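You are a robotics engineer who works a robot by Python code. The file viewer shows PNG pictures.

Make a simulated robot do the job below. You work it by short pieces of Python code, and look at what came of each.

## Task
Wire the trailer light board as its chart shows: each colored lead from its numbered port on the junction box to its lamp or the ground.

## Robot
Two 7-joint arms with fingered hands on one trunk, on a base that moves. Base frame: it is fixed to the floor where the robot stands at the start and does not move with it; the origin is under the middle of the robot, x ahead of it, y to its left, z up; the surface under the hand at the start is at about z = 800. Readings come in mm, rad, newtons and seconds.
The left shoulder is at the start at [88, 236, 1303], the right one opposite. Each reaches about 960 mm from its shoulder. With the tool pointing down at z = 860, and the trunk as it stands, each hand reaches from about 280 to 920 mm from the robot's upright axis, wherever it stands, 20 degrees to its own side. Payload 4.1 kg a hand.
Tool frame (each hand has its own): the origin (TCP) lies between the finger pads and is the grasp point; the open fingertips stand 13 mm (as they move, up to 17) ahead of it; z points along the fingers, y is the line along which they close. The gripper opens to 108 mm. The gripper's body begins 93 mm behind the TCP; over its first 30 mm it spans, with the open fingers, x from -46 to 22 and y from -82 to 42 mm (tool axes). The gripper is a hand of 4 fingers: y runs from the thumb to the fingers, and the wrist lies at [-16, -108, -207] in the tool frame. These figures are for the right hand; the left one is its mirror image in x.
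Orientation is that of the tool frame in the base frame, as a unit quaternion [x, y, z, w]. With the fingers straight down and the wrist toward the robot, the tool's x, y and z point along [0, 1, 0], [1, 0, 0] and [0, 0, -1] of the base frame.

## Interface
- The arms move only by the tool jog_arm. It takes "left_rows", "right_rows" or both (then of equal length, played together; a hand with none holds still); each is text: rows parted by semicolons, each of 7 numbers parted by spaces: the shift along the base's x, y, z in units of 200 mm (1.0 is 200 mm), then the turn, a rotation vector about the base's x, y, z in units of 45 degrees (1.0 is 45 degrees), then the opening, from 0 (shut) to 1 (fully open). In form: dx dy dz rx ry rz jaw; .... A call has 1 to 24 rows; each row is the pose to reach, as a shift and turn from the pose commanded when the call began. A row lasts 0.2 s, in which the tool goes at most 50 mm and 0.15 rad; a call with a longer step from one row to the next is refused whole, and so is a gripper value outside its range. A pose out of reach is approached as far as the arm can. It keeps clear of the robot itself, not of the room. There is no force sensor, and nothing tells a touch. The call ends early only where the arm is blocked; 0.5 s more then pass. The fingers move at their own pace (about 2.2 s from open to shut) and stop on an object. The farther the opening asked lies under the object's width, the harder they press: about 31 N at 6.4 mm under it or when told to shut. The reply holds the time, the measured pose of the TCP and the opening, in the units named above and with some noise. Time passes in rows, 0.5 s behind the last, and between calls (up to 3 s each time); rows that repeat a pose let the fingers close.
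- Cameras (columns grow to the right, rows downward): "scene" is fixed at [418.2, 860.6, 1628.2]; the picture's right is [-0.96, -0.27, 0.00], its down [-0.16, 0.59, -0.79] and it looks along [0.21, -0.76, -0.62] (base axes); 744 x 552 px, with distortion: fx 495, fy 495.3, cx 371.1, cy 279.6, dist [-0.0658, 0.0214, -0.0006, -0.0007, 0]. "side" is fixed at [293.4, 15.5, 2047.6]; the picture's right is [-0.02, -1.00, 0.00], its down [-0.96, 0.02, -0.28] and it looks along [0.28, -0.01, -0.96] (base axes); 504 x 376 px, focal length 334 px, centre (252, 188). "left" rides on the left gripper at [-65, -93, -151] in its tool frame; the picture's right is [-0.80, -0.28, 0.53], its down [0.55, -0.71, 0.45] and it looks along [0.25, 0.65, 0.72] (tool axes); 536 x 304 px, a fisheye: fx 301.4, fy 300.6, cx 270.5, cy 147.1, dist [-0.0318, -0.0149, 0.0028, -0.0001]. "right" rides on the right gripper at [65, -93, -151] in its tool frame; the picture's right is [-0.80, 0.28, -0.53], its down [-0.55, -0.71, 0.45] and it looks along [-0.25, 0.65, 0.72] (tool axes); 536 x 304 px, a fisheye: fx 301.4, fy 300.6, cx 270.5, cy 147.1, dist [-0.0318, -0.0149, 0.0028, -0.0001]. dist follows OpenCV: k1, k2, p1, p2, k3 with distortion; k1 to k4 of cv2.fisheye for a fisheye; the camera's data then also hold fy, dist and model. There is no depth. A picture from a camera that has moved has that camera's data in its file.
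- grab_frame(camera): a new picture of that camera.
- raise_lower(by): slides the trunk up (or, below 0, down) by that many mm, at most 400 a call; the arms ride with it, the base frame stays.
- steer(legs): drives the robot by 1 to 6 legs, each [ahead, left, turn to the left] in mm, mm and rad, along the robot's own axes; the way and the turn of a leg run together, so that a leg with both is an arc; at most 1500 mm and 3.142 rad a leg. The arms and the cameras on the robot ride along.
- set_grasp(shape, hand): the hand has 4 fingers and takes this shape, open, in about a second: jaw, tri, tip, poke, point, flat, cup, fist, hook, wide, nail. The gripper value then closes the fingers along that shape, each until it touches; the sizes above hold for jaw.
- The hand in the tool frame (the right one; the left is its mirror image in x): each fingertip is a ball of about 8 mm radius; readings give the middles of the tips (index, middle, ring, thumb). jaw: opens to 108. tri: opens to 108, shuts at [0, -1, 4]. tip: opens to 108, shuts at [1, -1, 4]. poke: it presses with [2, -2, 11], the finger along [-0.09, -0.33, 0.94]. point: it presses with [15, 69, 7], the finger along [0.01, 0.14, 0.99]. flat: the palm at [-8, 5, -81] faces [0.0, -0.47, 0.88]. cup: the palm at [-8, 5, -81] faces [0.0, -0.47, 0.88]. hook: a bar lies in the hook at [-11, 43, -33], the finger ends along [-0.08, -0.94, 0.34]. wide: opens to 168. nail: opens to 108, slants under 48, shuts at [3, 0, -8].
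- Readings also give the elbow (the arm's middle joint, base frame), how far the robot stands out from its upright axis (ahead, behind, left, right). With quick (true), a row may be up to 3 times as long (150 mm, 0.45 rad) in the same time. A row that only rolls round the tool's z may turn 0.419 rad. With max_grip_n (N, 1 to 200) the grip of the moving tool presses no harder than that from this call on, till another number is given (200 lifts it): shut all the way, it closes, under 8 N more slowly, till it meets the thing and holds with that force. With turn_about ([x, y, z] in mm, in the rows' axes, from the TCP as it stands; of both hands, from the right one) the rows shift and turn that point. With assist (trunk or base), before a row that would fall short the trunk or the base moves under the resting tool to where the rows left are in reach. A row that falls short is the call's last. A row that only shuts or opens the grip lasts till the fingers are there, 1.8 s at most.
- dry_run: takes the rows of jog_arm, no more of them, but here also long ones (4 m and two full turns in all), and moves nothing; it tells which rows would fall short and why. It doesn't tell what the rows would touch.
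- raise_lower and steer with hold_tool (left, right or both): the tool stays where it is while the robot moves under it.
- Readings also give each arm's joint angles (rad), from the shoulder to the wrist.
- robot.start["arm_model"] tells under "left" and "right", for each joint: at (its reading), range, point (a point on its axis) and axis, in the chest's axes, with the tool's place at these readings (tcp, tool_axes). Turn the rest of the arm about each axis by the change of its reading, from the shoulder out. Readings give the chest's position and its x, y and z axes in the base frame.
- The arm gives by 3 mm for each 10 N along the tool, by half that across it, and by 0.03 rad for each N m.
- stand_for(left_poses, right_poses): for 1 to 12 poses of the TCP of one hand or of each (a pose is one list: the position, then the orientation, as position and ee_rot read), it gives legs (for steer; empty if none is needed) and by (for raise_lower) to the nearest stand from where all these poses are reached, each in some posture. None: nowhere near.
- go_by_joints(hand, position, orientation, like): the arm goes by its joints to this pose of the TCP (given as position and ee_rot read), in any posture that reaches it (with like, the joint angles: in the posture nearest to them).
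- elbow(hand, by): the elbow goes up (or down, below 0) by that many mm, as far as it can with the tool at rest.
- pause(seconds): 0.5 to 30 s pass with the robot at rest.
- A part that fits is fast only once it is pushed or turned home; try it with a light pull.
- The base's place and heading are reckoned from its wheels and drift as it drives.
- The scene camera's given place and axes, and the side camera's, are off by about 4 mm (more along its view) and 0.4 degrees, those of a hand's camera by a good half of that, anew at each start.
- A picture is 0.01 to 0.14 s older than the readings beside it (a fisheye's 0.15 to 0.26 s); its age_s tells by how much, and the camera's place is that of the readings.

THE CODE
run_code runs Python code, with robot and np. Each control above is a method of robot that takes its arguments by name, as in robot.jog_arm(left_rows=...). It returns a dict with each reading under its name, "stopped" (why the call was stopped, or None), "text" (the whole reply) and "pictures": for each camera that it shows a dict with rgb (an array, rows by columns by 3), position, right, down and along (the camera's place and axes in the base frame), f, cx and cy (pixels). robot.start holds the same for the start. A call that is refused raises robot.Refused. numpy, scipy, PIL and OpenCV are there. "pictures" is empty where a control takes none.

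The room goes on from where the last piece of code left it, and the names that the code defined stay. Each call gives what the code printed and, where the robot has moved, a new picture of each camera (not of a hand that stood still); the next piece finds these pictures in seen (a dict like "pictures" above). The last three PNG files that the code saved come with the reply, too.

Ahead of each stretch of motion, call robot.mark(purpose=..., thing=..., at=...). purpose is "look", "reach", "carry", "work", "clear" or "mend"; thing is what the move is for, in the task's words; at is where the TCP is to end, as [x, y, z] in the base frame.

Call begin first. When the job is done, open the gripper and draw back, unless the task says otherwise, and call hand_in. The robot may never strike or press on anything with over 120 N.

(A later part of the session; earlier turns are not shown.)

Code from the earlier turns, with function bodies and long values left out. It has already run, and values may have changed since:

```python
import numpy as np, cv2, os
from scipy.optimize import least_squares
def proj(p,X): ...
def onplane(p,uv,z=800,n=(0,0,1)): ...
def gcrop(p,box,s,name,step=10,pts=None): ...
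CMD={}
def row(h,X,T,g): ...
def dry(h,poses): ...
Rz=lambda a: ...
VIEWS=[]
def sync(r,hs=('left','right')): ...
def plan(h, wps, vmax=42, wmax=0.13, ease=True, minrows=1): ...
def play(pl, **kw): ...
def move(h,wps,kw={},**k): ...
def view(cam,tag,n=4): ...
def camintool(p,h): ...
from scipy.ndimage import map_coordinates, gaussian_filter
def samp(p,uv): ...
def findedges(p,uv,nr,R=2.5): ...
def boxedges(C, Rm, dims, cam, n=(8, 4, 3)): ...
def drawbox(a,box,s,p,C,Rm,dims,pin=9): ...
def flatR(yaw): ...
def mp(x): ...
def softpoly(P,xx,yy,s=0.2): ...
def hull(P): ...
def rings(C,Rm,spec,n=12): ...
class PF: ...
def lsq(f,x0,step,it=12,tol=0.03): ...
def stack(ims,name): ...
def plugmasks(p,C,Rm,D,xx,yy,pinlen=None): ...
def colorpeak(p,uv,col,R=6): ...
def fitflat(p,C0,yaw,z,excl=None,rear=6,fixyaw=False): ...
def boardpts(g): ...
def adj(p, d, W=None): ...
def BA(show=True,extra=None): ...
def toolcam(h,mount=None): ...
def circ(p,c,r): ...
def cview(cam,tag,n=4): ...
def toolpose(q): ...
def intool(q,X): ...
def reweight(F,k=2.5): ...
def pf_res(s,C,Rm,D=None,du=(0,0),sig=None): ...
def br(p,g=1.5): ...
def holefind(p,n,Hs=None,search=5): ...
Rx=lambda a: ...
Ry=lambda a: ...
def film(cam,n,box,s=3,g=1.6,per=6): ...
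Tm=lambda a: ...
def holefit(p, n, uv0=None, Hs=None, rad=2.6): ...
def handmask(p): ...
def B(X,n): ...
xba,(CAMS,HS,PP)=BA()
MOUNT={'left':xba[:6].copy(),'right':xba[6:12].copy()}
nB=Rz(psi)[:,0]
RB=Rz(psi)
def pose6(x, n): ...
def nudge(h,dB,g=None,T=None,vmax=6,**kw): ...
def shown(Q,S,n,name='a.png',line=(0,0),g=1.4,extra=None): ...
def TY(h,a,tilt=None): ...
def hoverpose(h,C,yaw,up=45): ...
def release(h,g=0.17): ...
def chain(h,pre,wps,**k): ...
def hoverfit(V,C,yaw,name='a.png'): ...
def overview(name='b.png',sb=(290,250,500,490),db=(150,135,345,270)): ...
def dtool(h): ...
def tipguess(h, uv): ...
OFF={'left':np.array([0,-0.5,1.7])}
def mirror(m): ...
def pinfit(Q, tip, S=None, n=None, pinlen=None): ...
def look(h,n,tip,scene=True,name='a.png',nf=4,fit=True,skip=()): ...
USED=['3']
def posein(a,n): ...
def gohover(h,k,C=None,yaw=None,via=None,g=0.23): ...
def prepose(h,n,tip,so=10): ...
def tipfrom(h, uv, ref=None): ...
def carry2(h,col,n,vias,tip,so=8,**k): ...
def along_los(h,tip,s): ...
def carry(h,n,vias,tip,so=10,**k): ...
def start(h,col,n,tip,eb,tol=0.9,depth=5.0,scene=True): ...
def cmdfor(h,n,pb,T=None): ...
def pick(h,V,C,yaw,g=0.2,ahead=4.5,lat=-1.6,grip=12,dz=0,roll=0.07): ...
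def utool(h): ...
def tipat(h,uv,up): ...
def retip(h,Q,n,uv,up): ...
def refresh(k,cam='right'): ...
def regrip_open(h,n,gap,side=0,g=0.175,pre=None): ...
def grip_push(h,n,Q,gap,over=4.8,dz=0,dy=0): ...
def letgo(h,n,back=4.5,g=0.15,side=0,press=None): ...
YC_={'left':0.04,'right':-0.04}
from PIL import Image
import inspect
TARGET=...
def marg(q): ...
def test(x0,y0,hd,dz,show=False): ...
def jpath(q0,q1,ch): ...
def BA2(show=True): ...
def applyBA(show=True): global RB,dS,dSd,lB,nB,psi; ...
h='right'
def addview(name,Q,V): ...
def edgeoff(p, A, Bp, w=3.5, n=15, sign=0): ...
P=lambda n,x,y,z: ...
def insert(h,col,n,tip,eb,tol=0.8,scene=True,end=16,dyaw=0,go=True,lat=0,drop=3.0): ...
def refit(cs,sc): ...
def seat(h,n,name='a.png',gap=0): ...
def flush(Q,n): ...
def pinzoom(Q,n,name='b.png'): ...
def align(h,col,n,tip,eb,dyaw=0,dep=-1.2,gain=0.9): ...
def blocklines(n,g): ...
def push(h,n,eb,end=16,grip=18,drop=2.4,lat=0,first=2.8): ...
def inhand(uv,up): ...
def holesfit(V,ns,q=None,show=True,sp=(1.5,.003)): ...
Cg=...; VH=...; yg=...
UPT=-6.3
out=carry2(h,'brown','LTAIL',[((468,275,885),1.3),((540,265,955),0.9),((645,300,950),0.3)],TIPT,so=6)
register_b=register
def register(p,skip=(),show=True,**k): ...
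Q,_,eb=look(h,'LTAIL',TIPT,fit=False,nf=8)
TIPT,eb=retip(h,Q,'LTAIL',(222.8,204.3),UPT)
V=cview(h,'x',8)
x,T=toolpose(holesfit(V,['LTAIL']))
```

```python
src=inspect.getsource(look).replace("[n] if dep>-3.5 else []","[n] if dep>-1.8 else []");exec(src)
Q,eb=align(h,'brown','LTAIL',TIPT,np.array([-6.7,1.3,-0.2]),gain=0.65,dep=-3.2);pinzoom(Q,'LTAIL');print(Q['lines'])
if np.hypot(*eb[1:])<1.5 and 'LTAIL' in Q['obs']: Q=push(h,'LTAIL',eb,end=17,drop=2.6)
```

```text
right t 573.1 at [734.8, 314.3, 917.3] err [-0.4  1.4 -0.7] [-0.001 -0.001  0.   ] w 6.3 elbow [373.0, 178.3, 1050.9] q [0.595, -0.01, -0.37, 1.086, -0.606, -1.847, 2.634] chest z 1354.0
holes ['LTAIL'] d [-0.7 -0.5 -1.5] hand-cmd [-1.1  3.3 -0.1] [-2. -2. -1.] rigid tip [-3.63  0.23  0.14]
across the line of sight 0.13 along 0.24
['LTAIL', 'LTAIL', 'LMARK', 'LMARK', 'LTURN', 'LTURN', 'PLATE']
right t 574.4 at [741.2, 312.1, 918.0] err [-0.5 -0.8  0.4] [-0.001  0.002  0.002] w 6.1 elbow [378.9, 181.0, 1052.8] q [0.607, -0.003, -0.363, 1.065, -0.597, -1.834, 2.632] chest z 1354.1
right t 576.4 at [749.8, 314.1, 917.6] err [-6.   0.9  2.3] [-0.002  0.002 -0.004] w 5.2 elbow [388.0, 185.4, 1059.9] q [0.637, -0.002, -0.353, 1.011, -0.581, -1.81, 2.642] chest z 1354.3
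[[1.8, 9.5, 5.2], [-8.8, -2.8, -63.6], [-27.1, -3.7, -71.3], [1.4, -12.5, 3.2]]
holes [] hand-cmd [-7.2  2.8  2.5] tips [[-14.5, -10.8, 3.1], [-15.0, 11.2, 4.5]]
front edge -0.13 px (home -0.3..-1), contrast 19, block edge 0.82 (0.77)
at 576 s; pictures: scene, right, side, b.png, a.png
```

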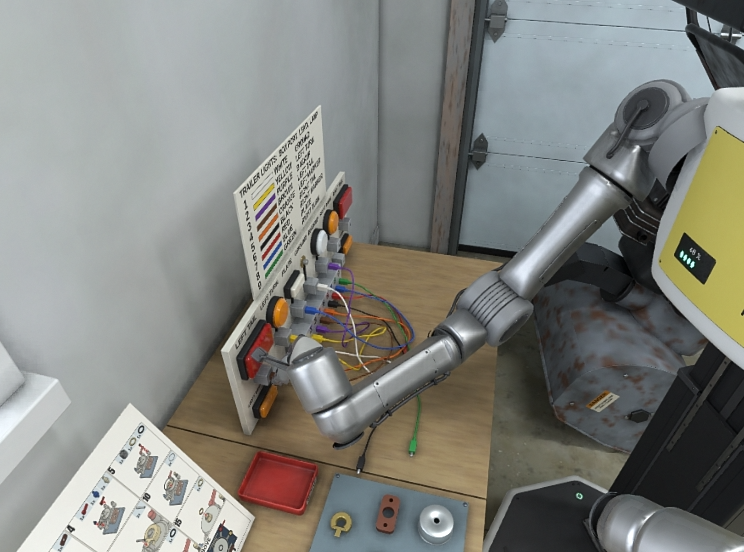

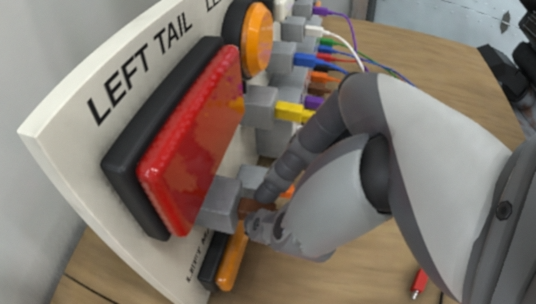

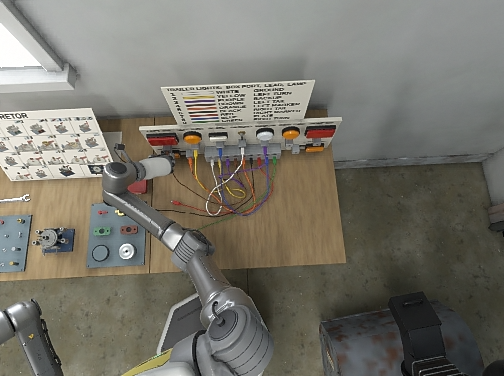

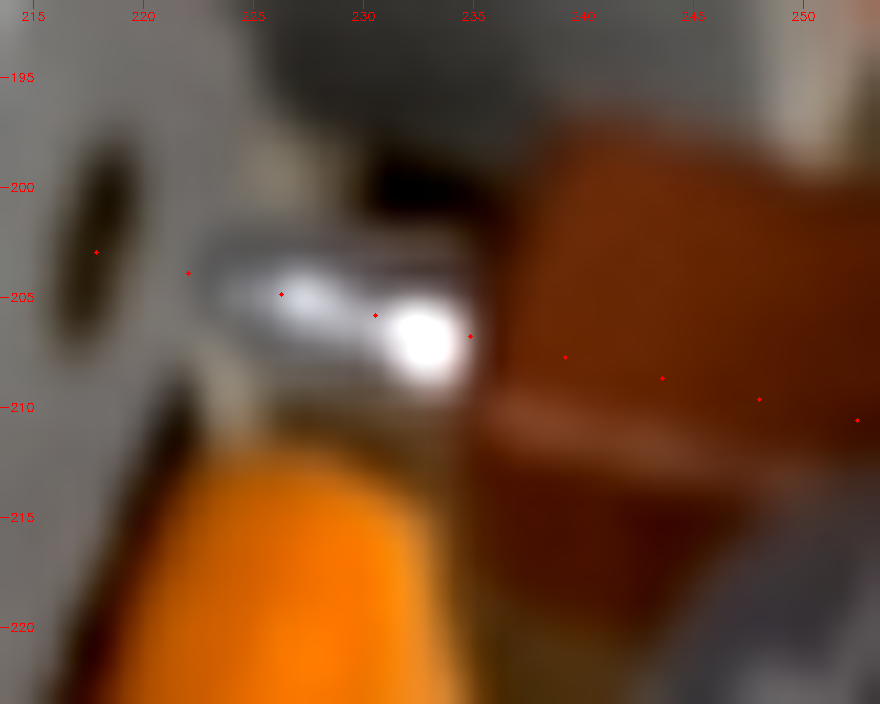

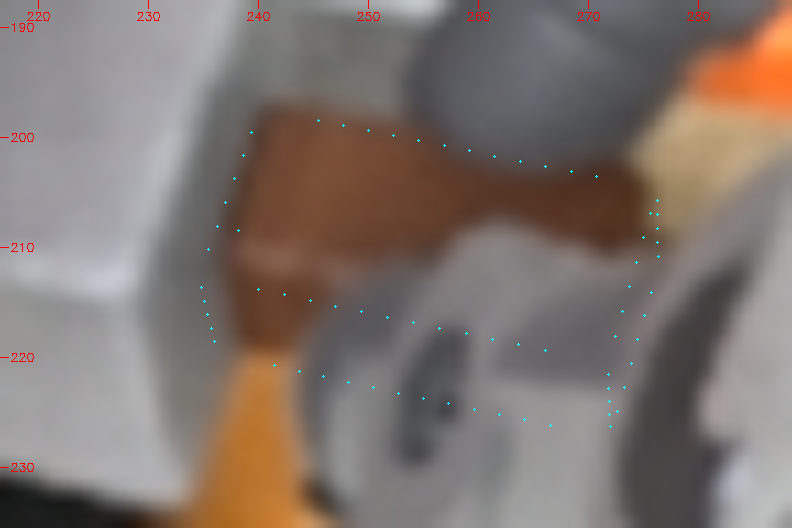

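```python
robot.mark(purpose="clear",thing="brown lead's plug in the left tail lamp's socket",at=[float(v) for v in CMD[h][0]+RB@[-35,14,45]])
Q=letgo(h,'LTAIL',back=7.6,g=0.19,side=0,press=[0,0.5,-0.8]);flush(Q,'LTAIL')
sc,sd=overview('a.png')
```

```text
right t 578.9 at [721.1, 327.9, 960.7] err [ 0.2  1.  -0.1] [-0.002 -0.003  0.002] w 28.5 elbow [369.2, 190.6, 1055.7] q [0.611, -0.035, -0.36, 1.183, -0.648, -1.948, 2.56] chest z 1353.9
[]
LTAIL: front edge 0.08 px, contrast 30, block edge 0.53
at 579 s; pictures: scene, right, side, c.png, a.png
```

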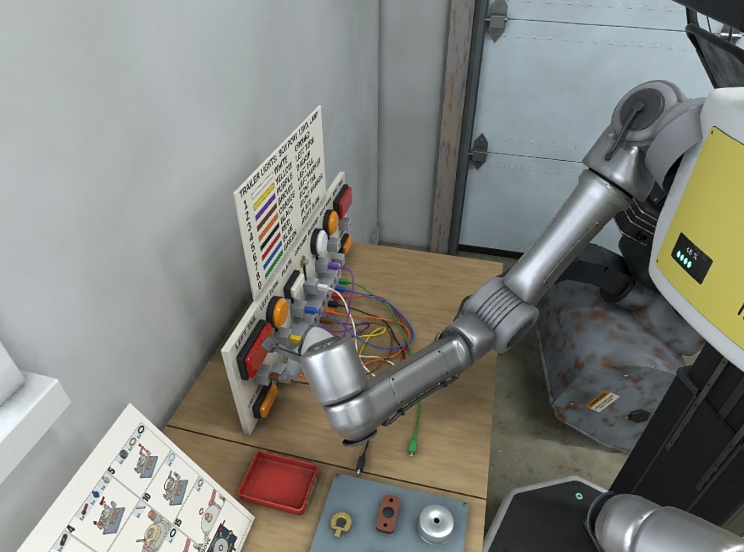

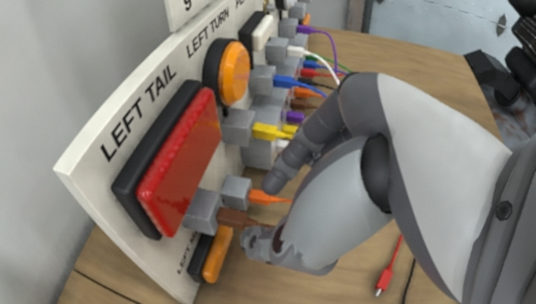

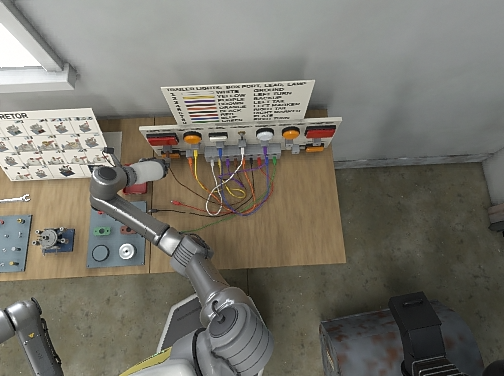

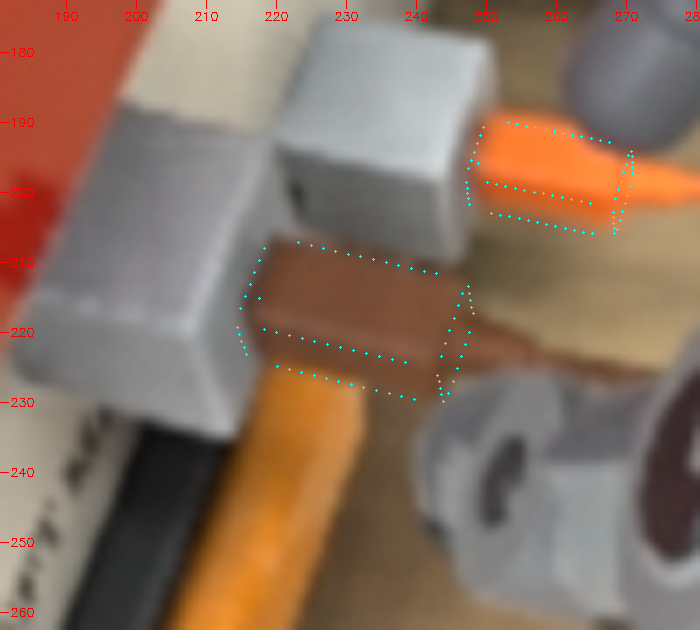

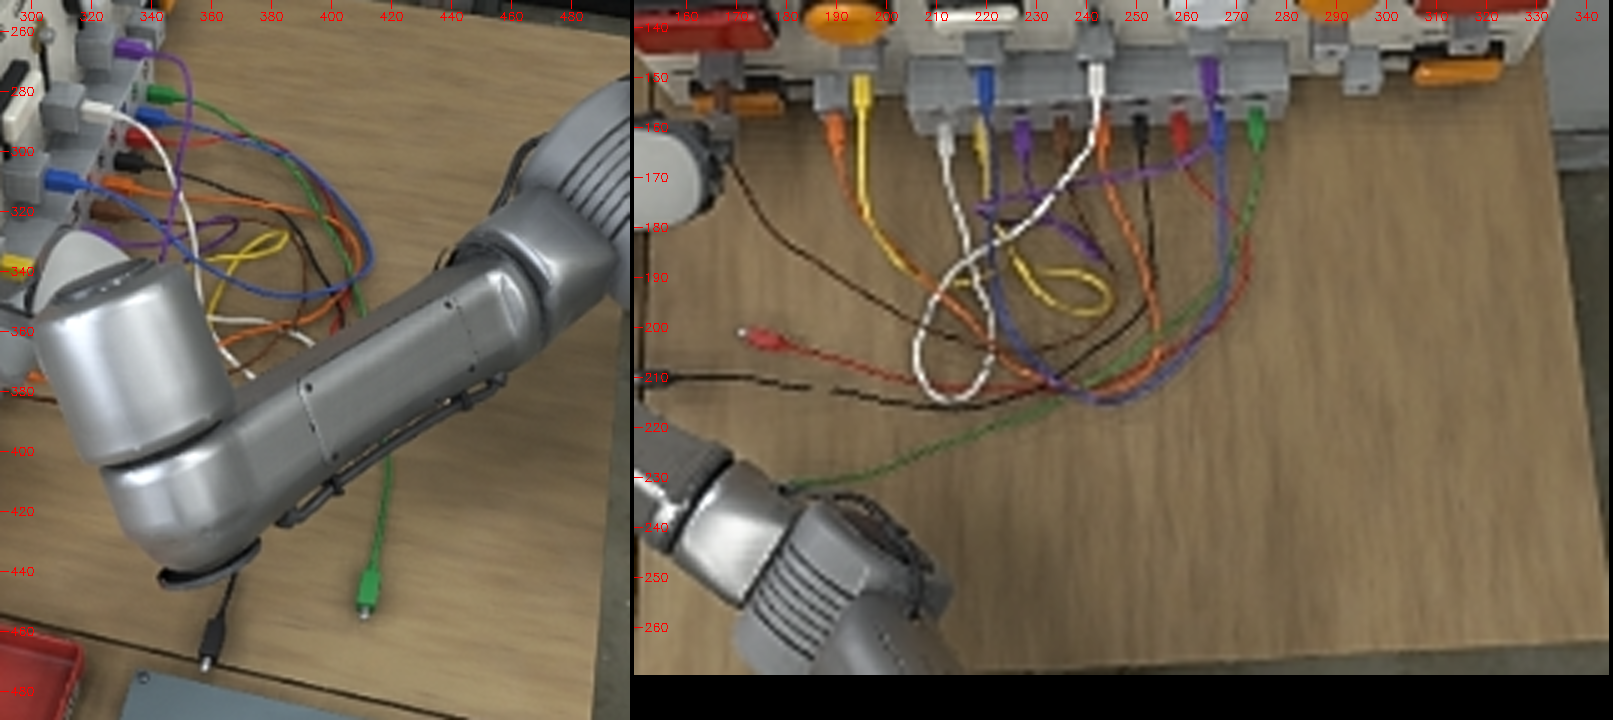

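```python
refit(['black'],sc)
out=gohover(h,('black','L'),via=[((655,350,965),TY(h,0.5),0.22),((570,362,910),TY(h,1.3),0.2)],g=0.19)
if out: VH,Cg,yg=out
```

```text
black [570.8 386.2 806.2] 1.55 6.1
right t 582.7 at [550.0, 364.1, 851.0] err [ 1.8 -0.6 -0.5] [-0.     0.001 -0.008] w 21.4 elbow [305.5, -77.2, 1009.3] q [0.105, 0.492, -0.834, 1.855, -0.272, -0.958, 1.831] chest z 1352.8
plug [571.2 387.1 806.2] yaw 1.597 rms 3.06 hand-cmd [ 1.4  0.3 -1.1]
at 583 s; pictures: scene, right, side, a.png
```

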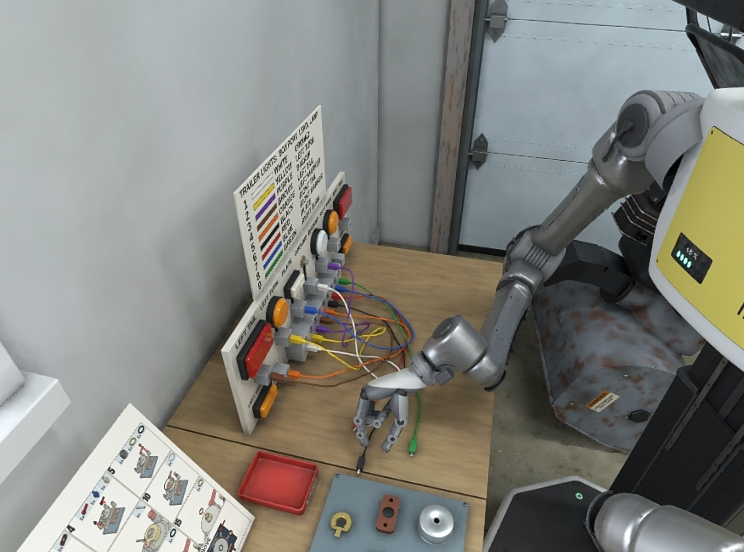

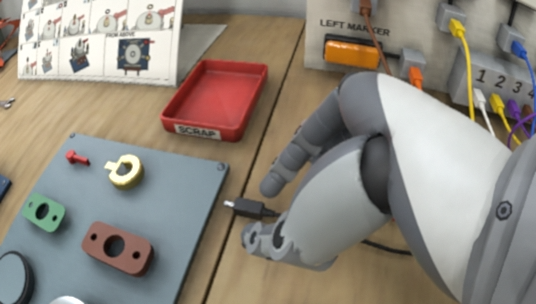

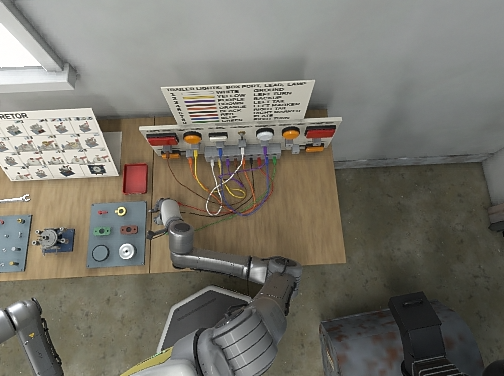

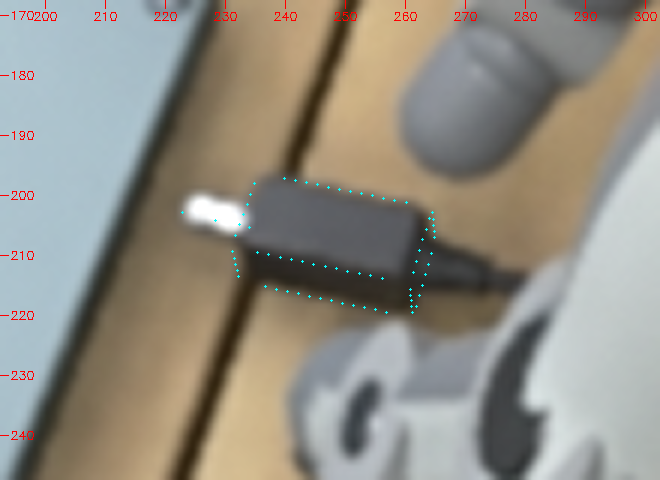

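```python
VG=pick(h,VH,Cg,yg-0.02,ahead=5.5,dz=0.3,lat=-0.7,g=0.185)
```

```text
right t 585.9 at [574.1, 381.0, 813.4] err [ 2.5 -0.4  2.4] [-0.001 -0.002 -0.004] w 9.4 elbow [327.7, -55.5, 1009.2] q [0.178, 0.461, -0.841, 1.686, -0.175, -0.869, 1.833] chest z 1353.3
[[2.3, 11.1, 4.5], [-8.8, -2.7, -59.0], [-26.8, -6.7, -68.9], [1.6, -11.1, 2.9]] hand z 812.5
at 586 s; pictures: scene, right, side, a.png
```

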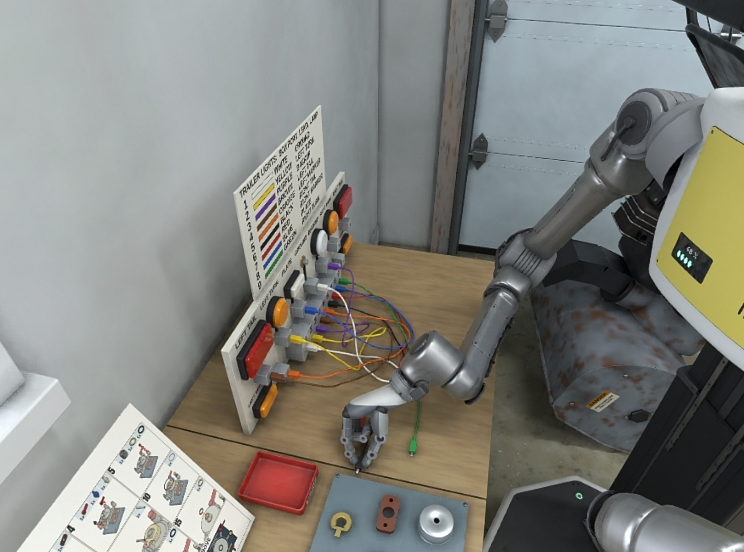

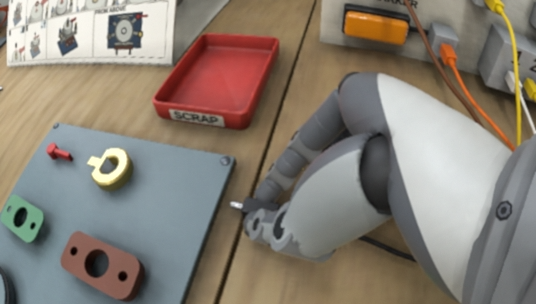

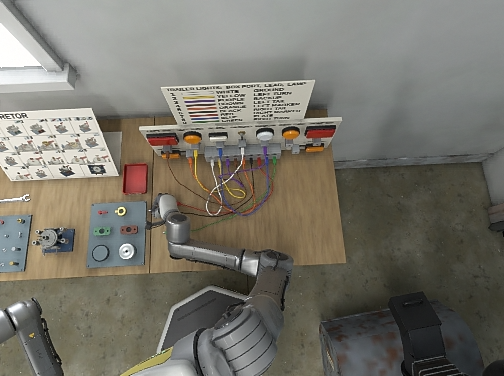

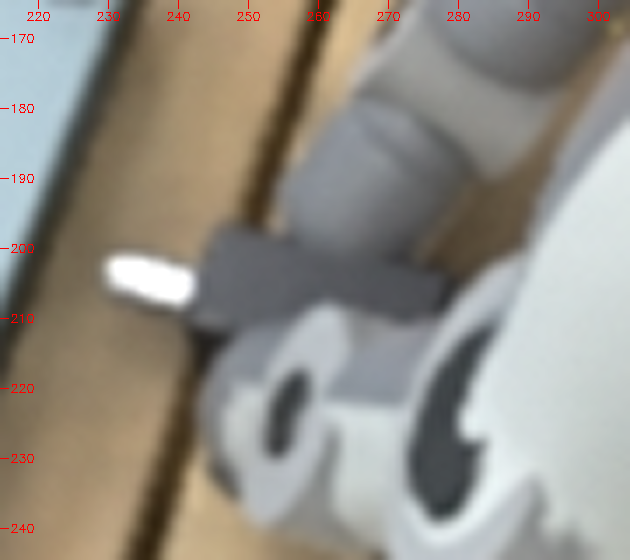

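```python
UPT=-7.0;TIPT=inhand((229.8,203.3),UPT)
YC_['right']=-0.025;OFF['right']=np.array([-0.5,2.9,-0.1])
out=carry2(h,'black','RTAIL',[((535,335,870),1.4),((475,200,890),1.05),((470,40,900),0.55),((525,-115,920),0.1),((640,-220,932),-0.05)],TIPT,so=6,vmax=36)
if out: Q,_,eb=out;pinzoom(Q,'RTAIL');print(Q['lines'])
```

```text
tip [16.8  0.6 20.3] in-hand yaw -0.024
27 every row is in reach
right t 593.2 at [748.0, -236.3, 918.7] err [-0.6 -1.8  0.1] [-0.003 -0.005 -0.003] w 8.6 elbow [284.3, -199.6, 1068.5] q [-0.12, 0.728, 0.068, 1.606, -0.122, -1.361, 2.313] chest z 1353.1
holes ['RTAIL'] d [ 0.5 -0.7  0. ] hand-cmd [-1.8  1.2 -1.6] [-4. -3. -2.] rigid tip [-7.23 -1.77 -1.46]
['RTAIL']
at 593 s; pictures: scene, right, side, a.png, b.png
```

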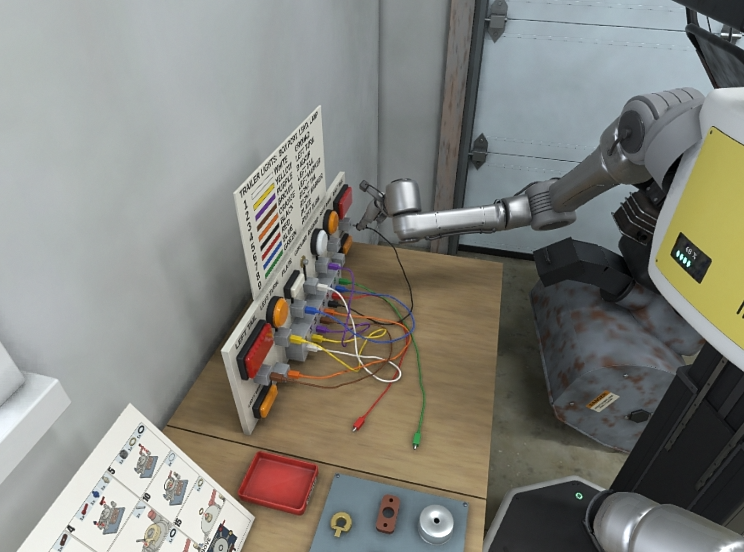

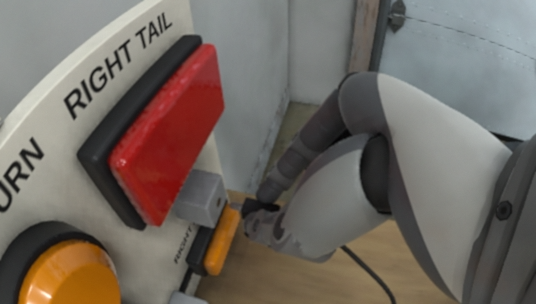

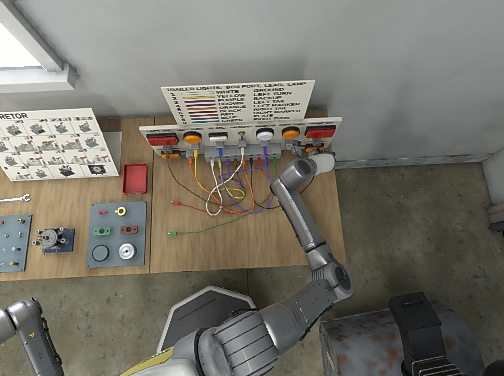

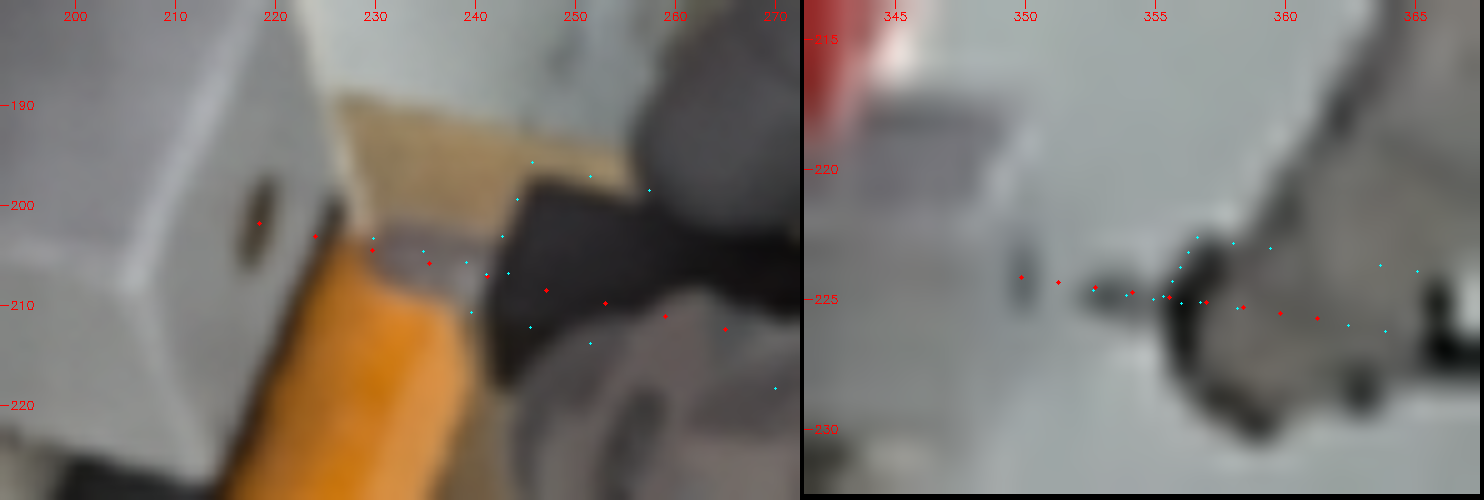

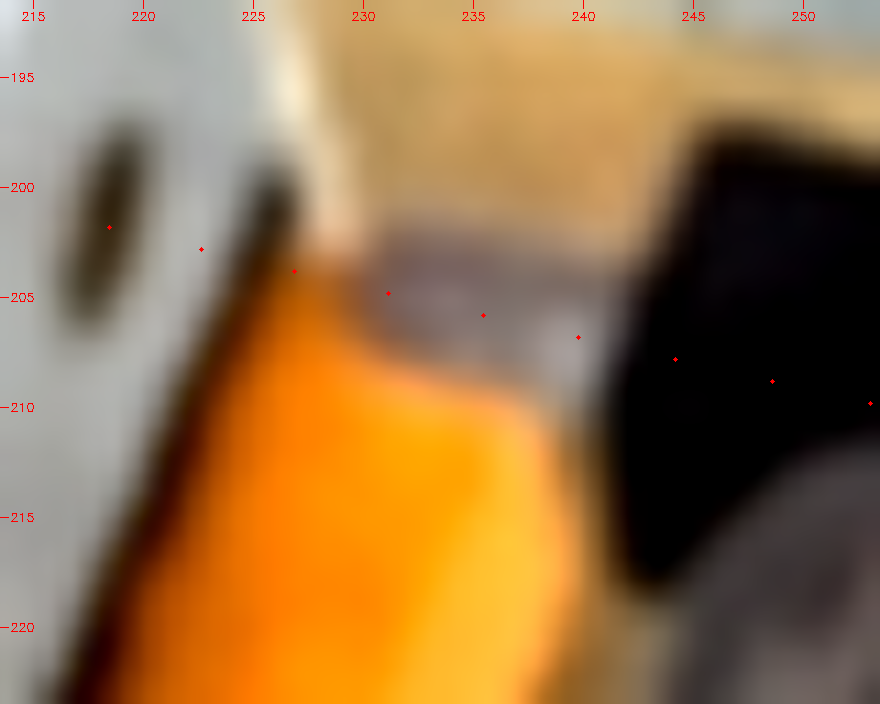

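```python
def avgview(tag,clock,cam='right'):
    l=[p for p in VIEWS if p['cam']==cam and p['state']['clock']==clock];p=dict(l[-1]);p['frgb']=np.mean([q['frgb'] for q in l],0);return adj(p,MOUNT[cam])
def transfer(A,nA,V,nV,poly,xp=10):
    m=np.zeros((304,536),np.uint8);cv2.fillPoly(m,[np.array(poly)],1)
    sm=lambda p,s:np.stack([gaussian_filter(p['frgb'][...,c],s) for c in range(3)],-1)
    d=V['d'].copy() if 'd' in V else np.zeros(6);d=np.zeros(6)
    for s in (2.0,0.8):
        a=sm(A,s);b=sm(V,s);gm=np.linalg.norm(np.stack(np.gradient(a,axis=(0,1)),-1).reshape(304,536,6),axis=-1)
        vv,uu=np.nonzero((m>0)&(gm>np.percentile(gm[m>0],75)))
        X=np.array([onplane(A,(u,v),HS[nA]@nB+xp,nB) for u,v in zip(uu,vv)])-HS[nA]+HS[nV];Z=a[vv,uu]
        def f(d):
            U=proj(adj(V,d),X);Y=np.stack([map_coordinates(b[...,c],[U[:,1],U[:,0]],order=1,mode='nearest') for c in range(3)],-1)
            r=[]
            for c in range(3):
                M=np.c_[Z[:,c],np.ones(len(Z)),uu-150,vv-130,Z[:,c]*(uu-150)/100,Z[:,c]*(vv-130)/100];r.append(Y[:,c]-M@np.linalg.lstsq(M,Y[:,c],rcond=None)[0])
            return np.r_[np.concatenate(r)/5/3,d/np.repeat([2,.003],3)]
        o=least_squares(f,d,x_scale=[1,1,1,.003,.003,.003],loss='soft_l1',f_scale=0.4,diff_step=None,jac=lambda d:np.array([(f(d+e)-f(d-e))/2/e.sum() for e in np.diag([.1,.1,.1,.0005,.0005,.0005])]).T);d=o.x
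    print('transfer',d[:3].round(1),(d[3:]*1e3).round(1),'rms',(np.sqrt((o.fun**2).mean())*15).round(1));return adj(V,d)
polyT=[(72,158),(185,28),(222,40),(228,110),(226,200),(214,232),(165,225),(135,235)]
TIPT,eb=retip(h,Q,'RTAIL',(229.3,204.2),UPT)
for ck in (571.5,573.1):
    A=register(avgview('',ck),skip=[n for n in USED if n!='LTAIL'],show=False)
    q=transfer(A,'LTAIL',Q,'RTAIL',polyT);x,T=toolpose(q);e=B(x+T@TIPT,'RTAIL');print(e,'across',round(0.87*e[1]-0.5*e[2],2),'along',round(0.5*e[1]+0.87*e[2],2),'hole',(proj(q,HS['RTAIL'])[0]-Q['obs']['RTAIL'][0]).round(1))
```

```text
tip [16.9 -0.1 20.4] [-7.14 -1.   -1.47]
transfer [ 1.2 -2.9 -0.1] [ -8.6 -13.3 -28.6] rms 20.2
[-6.94 -0.73 -0.58] across -0.35 along -0.87 hole [0.8 0.2]
transfer [ 7.4  6.6 -9.1] [ 43.3 -15.8  50.3] rms 17.4
[-10.73   1.32   6.68] across -2.19 along 6.47 hole [-1.2  3.8]
at 593 s; pictures: none, as the robot has not moved
```

```python
A=register(avgview('',573.1),skip=[n for n in USED if n!='LTAIL'],show=False);Bv=register(avgview('',593.2),skip=USED,show=False)
pts=[(113,160,2),(152,222,2),(209,45,2),(80,160,18),(138,227,18),(193,38,18),(205,205,0),(222,105,2)]
def match(A,nA,V,nV,pts,r=7):
    out=[]
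    for u,v,xp in pts:
        X=onplane(A,(u,v),HS[nA]@nB+xp,nB)-HS[nA]+HS[nV];u2=proj(V,X)[0]
        yy,xx=np.mgrid[-r:r+1,-r:r+1];Z=np.stack([map_coordinates(A['frgb'][...,c],[v+yy,u+xx],order=1) for c in range(3)],-1).reshape(-1,3)
        def f(s):
            Y=np.stack([map_coordinates(V['frgb'][...,c],[u2[1]+s[1]+yy,u2[0]+s[0]+xx],order=3) for c in range(3)],-1).reshape(-1,3)
            M=np.c_[Z,np.ones(len(Z))];return (Y-M@np.linalg.lstsq(M,Y,rcond=None)[0]).ravel()
        s,e=lsq(f,[0,0],[.1,.1]);out.append((X,u2+s,e));print((u,v),np.round(s,2),round(e,1))
    return out
mm=match(A,'LTAIL',Bv,'RTAIL',pts)
ia=gcrop(br(A,1.4),(60,20,260,250),4,None,20,pts=[p[:2] for p in pts]);ib=gcrop(br(Bv,1.4),(60,20,260,250),4,None,20,pts=[m[1] for m in mm]);Image.fromarray(np.hstack([ia,ib])).save('a.png')
```

```text
(113, 160) [1.48 2.37] 6.6
(152, 222) [ 2.54 -0.27] 5.5
(209, 45) [-0.62  2.19] 4.9
(80, 160) [1.47 1.86] 3.7
(138, 227) [0.58 0.56] 5.0
(193, 38) [-1.11  1.33] 6.4
(205, 205) [0.21 0.68] 2.6
(222, 105) [-0.57  1.27] 3.0
at 593 s; pictures: a.png
```

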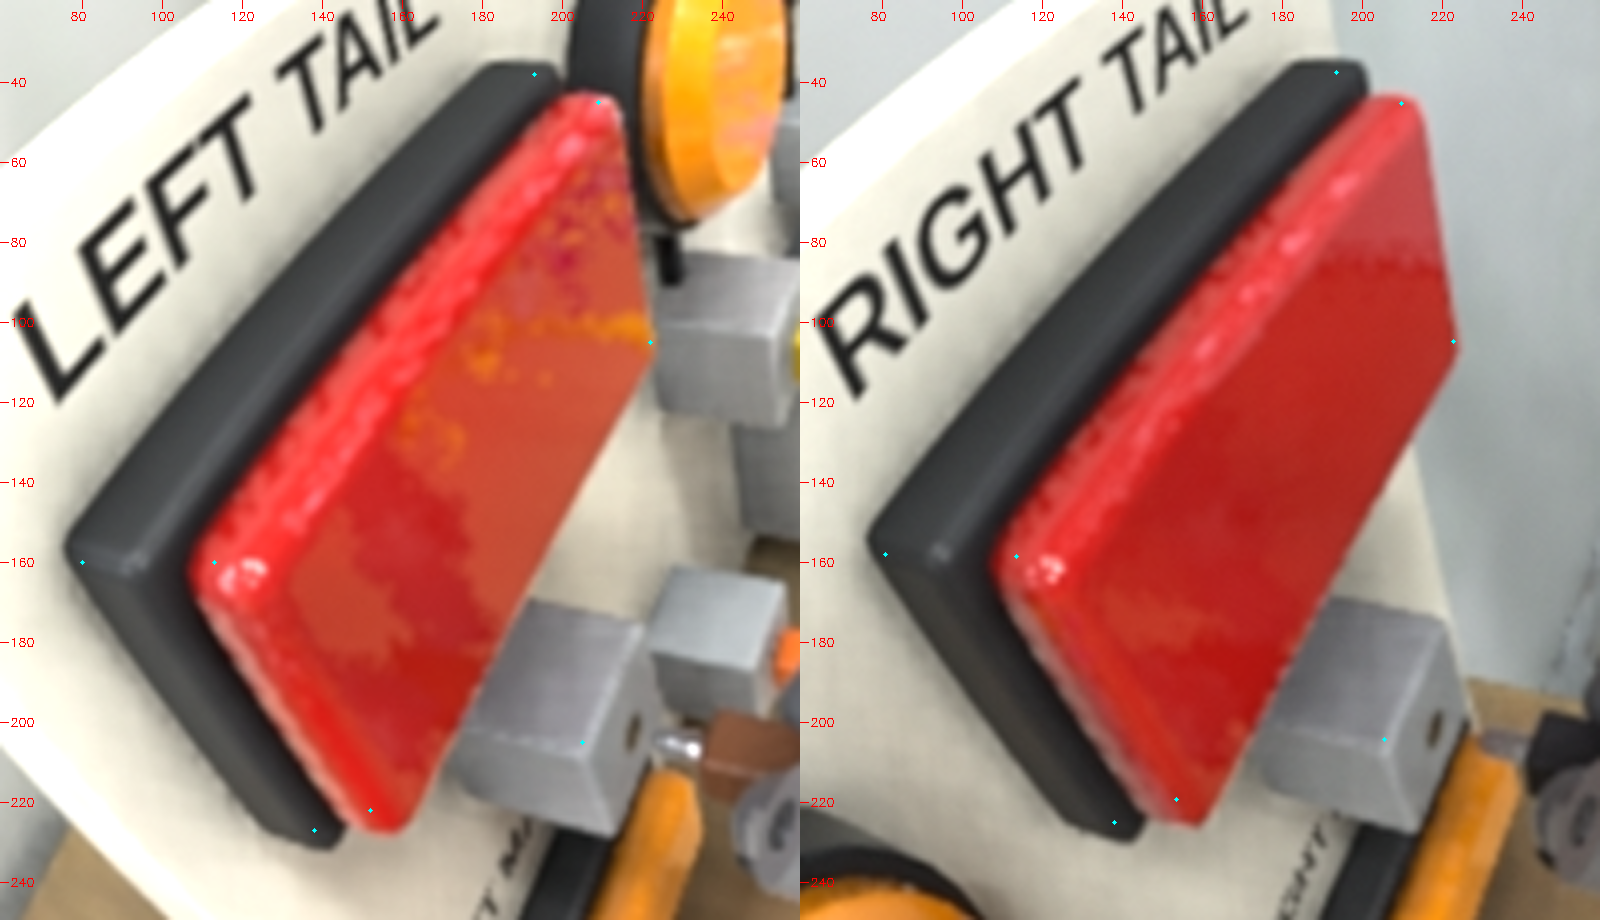

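```python
def cornerpose(V,mm,n,hole=None):
    Xs=np.array([m[0] for m in mm]);U=np.array([m[1] for m in mm])
    def f(d):
        q=adj(V,d);return np.r_[d/np.repeat([3,.004],3),((proj(q,Xs)-U)/.4).ravel(),(proj(q,HS[n])[0]-hole)/.2 if hole is not None else []]
    o=least_squares(f,np.zeros(6),x_scale=[1,1,1,.003,.003,.003],loss='soft_l1',f_scale=1.5);print(o.x[:3].round(1),(o.x[3:]*1e3).round(1),(o.fun[6:]*.4).round(1));return adj(V,o.x)
q=cornerpose(Bv,mm,'RTAIL',Bv['obs']['RTAIL'][0]);x,T=toolpose(q);eb=B(x+T@TIPT,'RTAIL');print(eb,'across',round(0.87*eb[1]-0.5*eb[2],2),'along',round(0.5*eb[1]+0.87*eb[2],2),'hand-cmd',(RB.T@(x-CMD[h][0])).round(1))
```

```text
[ 0.2 -0.8 -1.7] [-2.8  1.5  3.7] [-0.  -0.3 -1.6  0.8 -0.1 -0.3  0.2  0.2  0.4 -0.2  0.5  0.4 -0.2 -0.5
 -0.  -0.3  0.   0.2]
[-7.79 -0.19  0.03] across -0.18 along -0.07 hand-cmd [-2.4  2.1 -0.2]
at 593 s; pictures: none, as the robot has not moved
```

```python
Q,eb=align(h,'black','RTAIL',TIPT,np.array([-7.5,-0.3,-0.3]),gain=0.8,dep=-3.2);pinzoom(Q,'RTAIL')
mm=match(A,'LTAIL',Q,'RTAIL',pts);q=cornerpose(Q,mm,'RTAIL',Q['obs']['RTAIL'][0]);x,T=toolpose(q);eb=B(x+T@TIPT,'RTAIL');print(eb)
if np.hypot(*eb[1:])<1.5: Q=push(h,'RTAIL',eb,end=16.5,drop=2.6)
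```

```text
right t 594.1 at [753.0, -235.5, 918.9] err [ 0.1 -1.3  0.1] [-0.003 -0.005 -0.003] w 8.5 elbow [287.4, -195.5, 1066.5] q [-0.112, 0.731, 0.068, 1.597, -0.117, -1.361, 2.309] chest z 1353.1
holes ['RTAIL'] d [ 0.3  0.7 -0.2] hand-cmd [-2.   1.  -0.8] [-2. -1. -4.] rigid tip [-3.14 -1.03 -0.43]
across the line of sight -0.68 along -0.89
(113, 160) [-0.33  1.65] 7.8
(152, 222) [ 1.28 -1.72] 5.8
(209, 45) [-1.86  2.53] 4.3
(80, 160) [0.42 1.17] 2.7
(138, 227) [0.18 0.34] 5.5
(193, 38) [-1.55  1.86] 6.6
(205, 205) [-0.57  0.97] 3.3
(222, 105) [-1.2   1.75] 3.4
[ 1.6 -0.3 -1.8] [ 0.2 -4.5  5.8] [ 0.2 -0.3 -1.5  1.7  0.1 -0.4  0.3  0.3  0.2 -0.3  0.1  0.3  0.2 -0.8
  0.1 -0.6 -0.3  0.4]
[-3.93 -0.2   1.29]
right t 595.6 at [757.9, -232.4, 915.5] err [-1.7  1.5 -1.9] [-0.005 -0.005 -0.003] w 7.3 elbow [293.9, -196.4, 1070.2] q [-0.091, 0.728, 0.061, 1.569, -0.122, -1.353, 2.307] chest z 1353.7
right t 597.3 at [766.8, -234.0, 917.1] err [-6.5 -0.4  2. ] [-0.003 -0.003 -0.003] w 8.1 elbow [306.3, -194.8, 1069.6] q [-0.065, 0.744, 0.044, 1.532, -0.108, -1.344, 2.313] chest z 1352.1
[[0.7, 11.1, 4.2], [-9.7, -1.8, -64.4], [-27.2, -4.3, -70.4], [1.7, -11.0, 2.9]]
holes [] hand-cmd [-8.3  0.8  1.7] tips [[-11.8, -11.6, 2.3], [-11.1, 10.5, 3.8]]
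front edge -1.04 px (home -0.3..-1), contrast 26, block edge 0.81 (0.77)
at 597 s; pictures: scene, right, side, b.png, a.png
```

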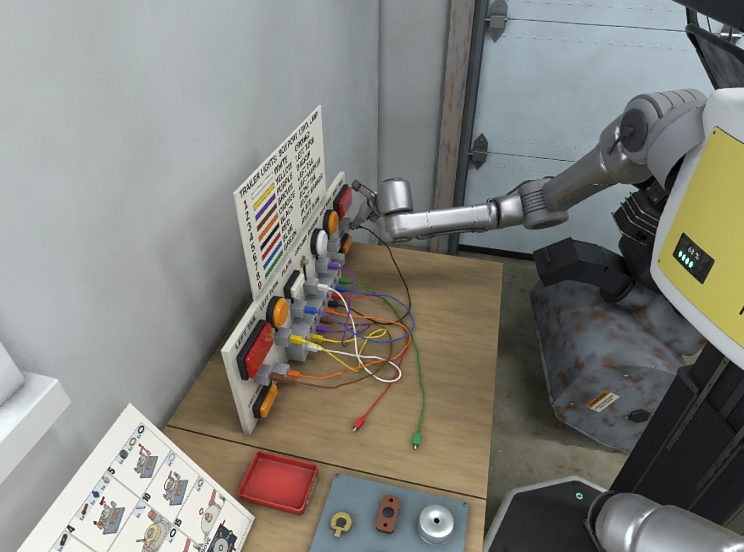

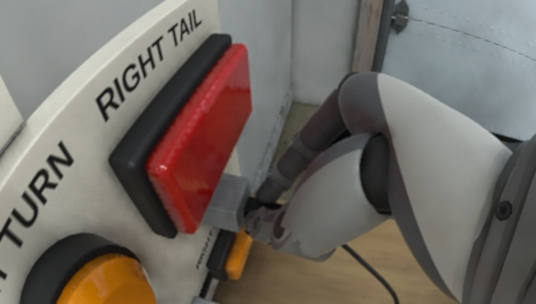

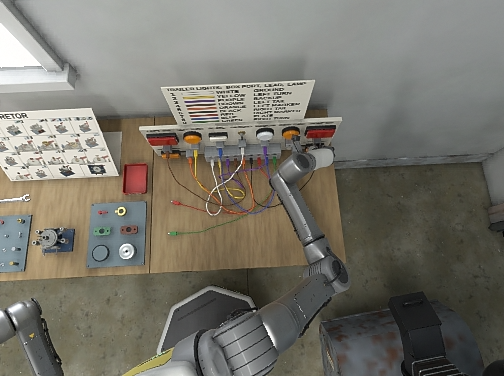

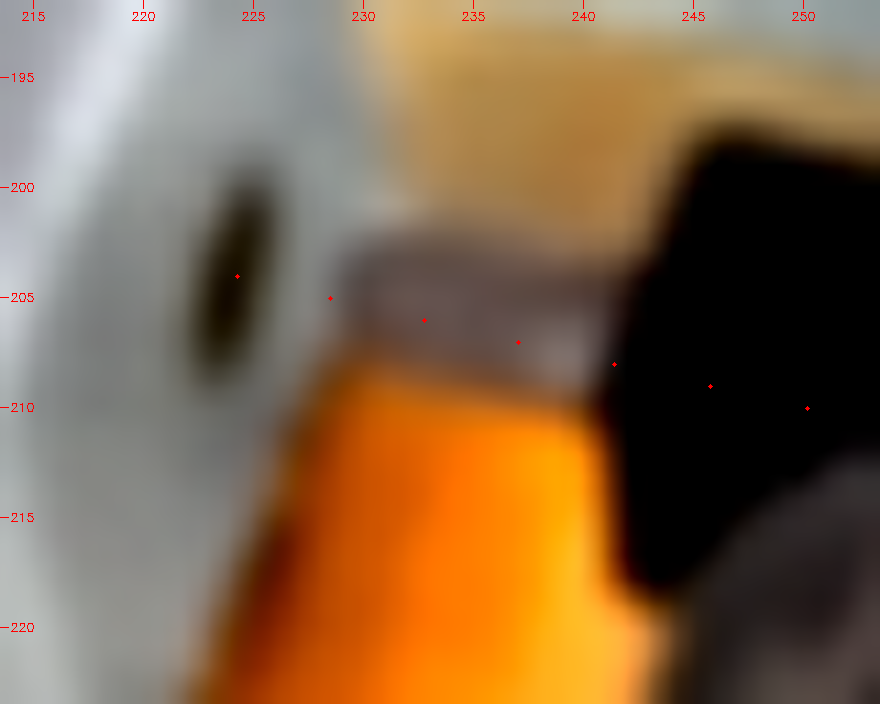

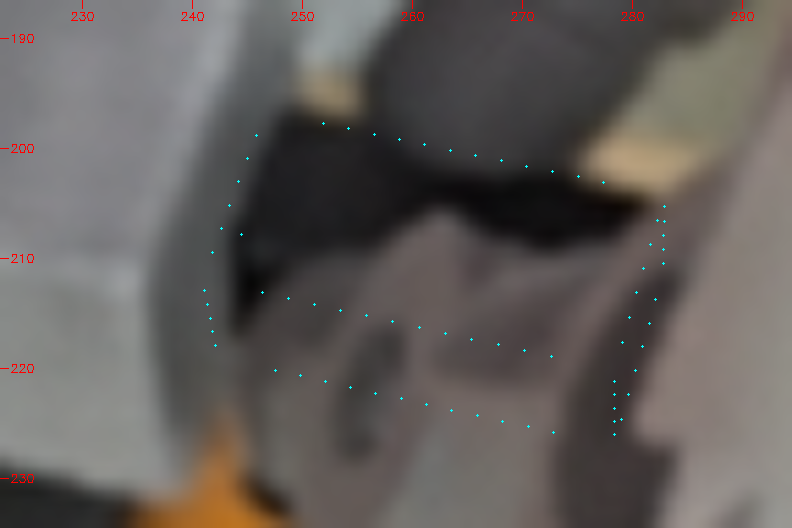

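```python
robot.mark(purpose="clear",thing="black lead's plug in the right tail lamp's socket",at=[float(v) for v in CMD[h][0]+RB@[-35,14,46]])
Q=letgo(h,'RTAIL',back=7.4,g=0.19,side=0,press=[1.0,0.8,0]);flush(Q,'RTAIL')
sc,sd=overview('a.png',sb=(290,200,500,470))
```

```text
right t 599.8 at [737.3, -221.1, 961.7] err [-1.3 -1.6  0.3] [-0.003 -0.003 -0.001] w 27.3 elbow [282.3, -209.8, 1075.5] q [-0.136, 0.752, 0.094, 1.754, -0.091, -1.494, 2.281] chest z 1354.7
[]
RTAIL: front edge -0.22 px, contrast 44, block edge 0.54
at 600 s; pictures: scene, right, side, c.png, a.png
```

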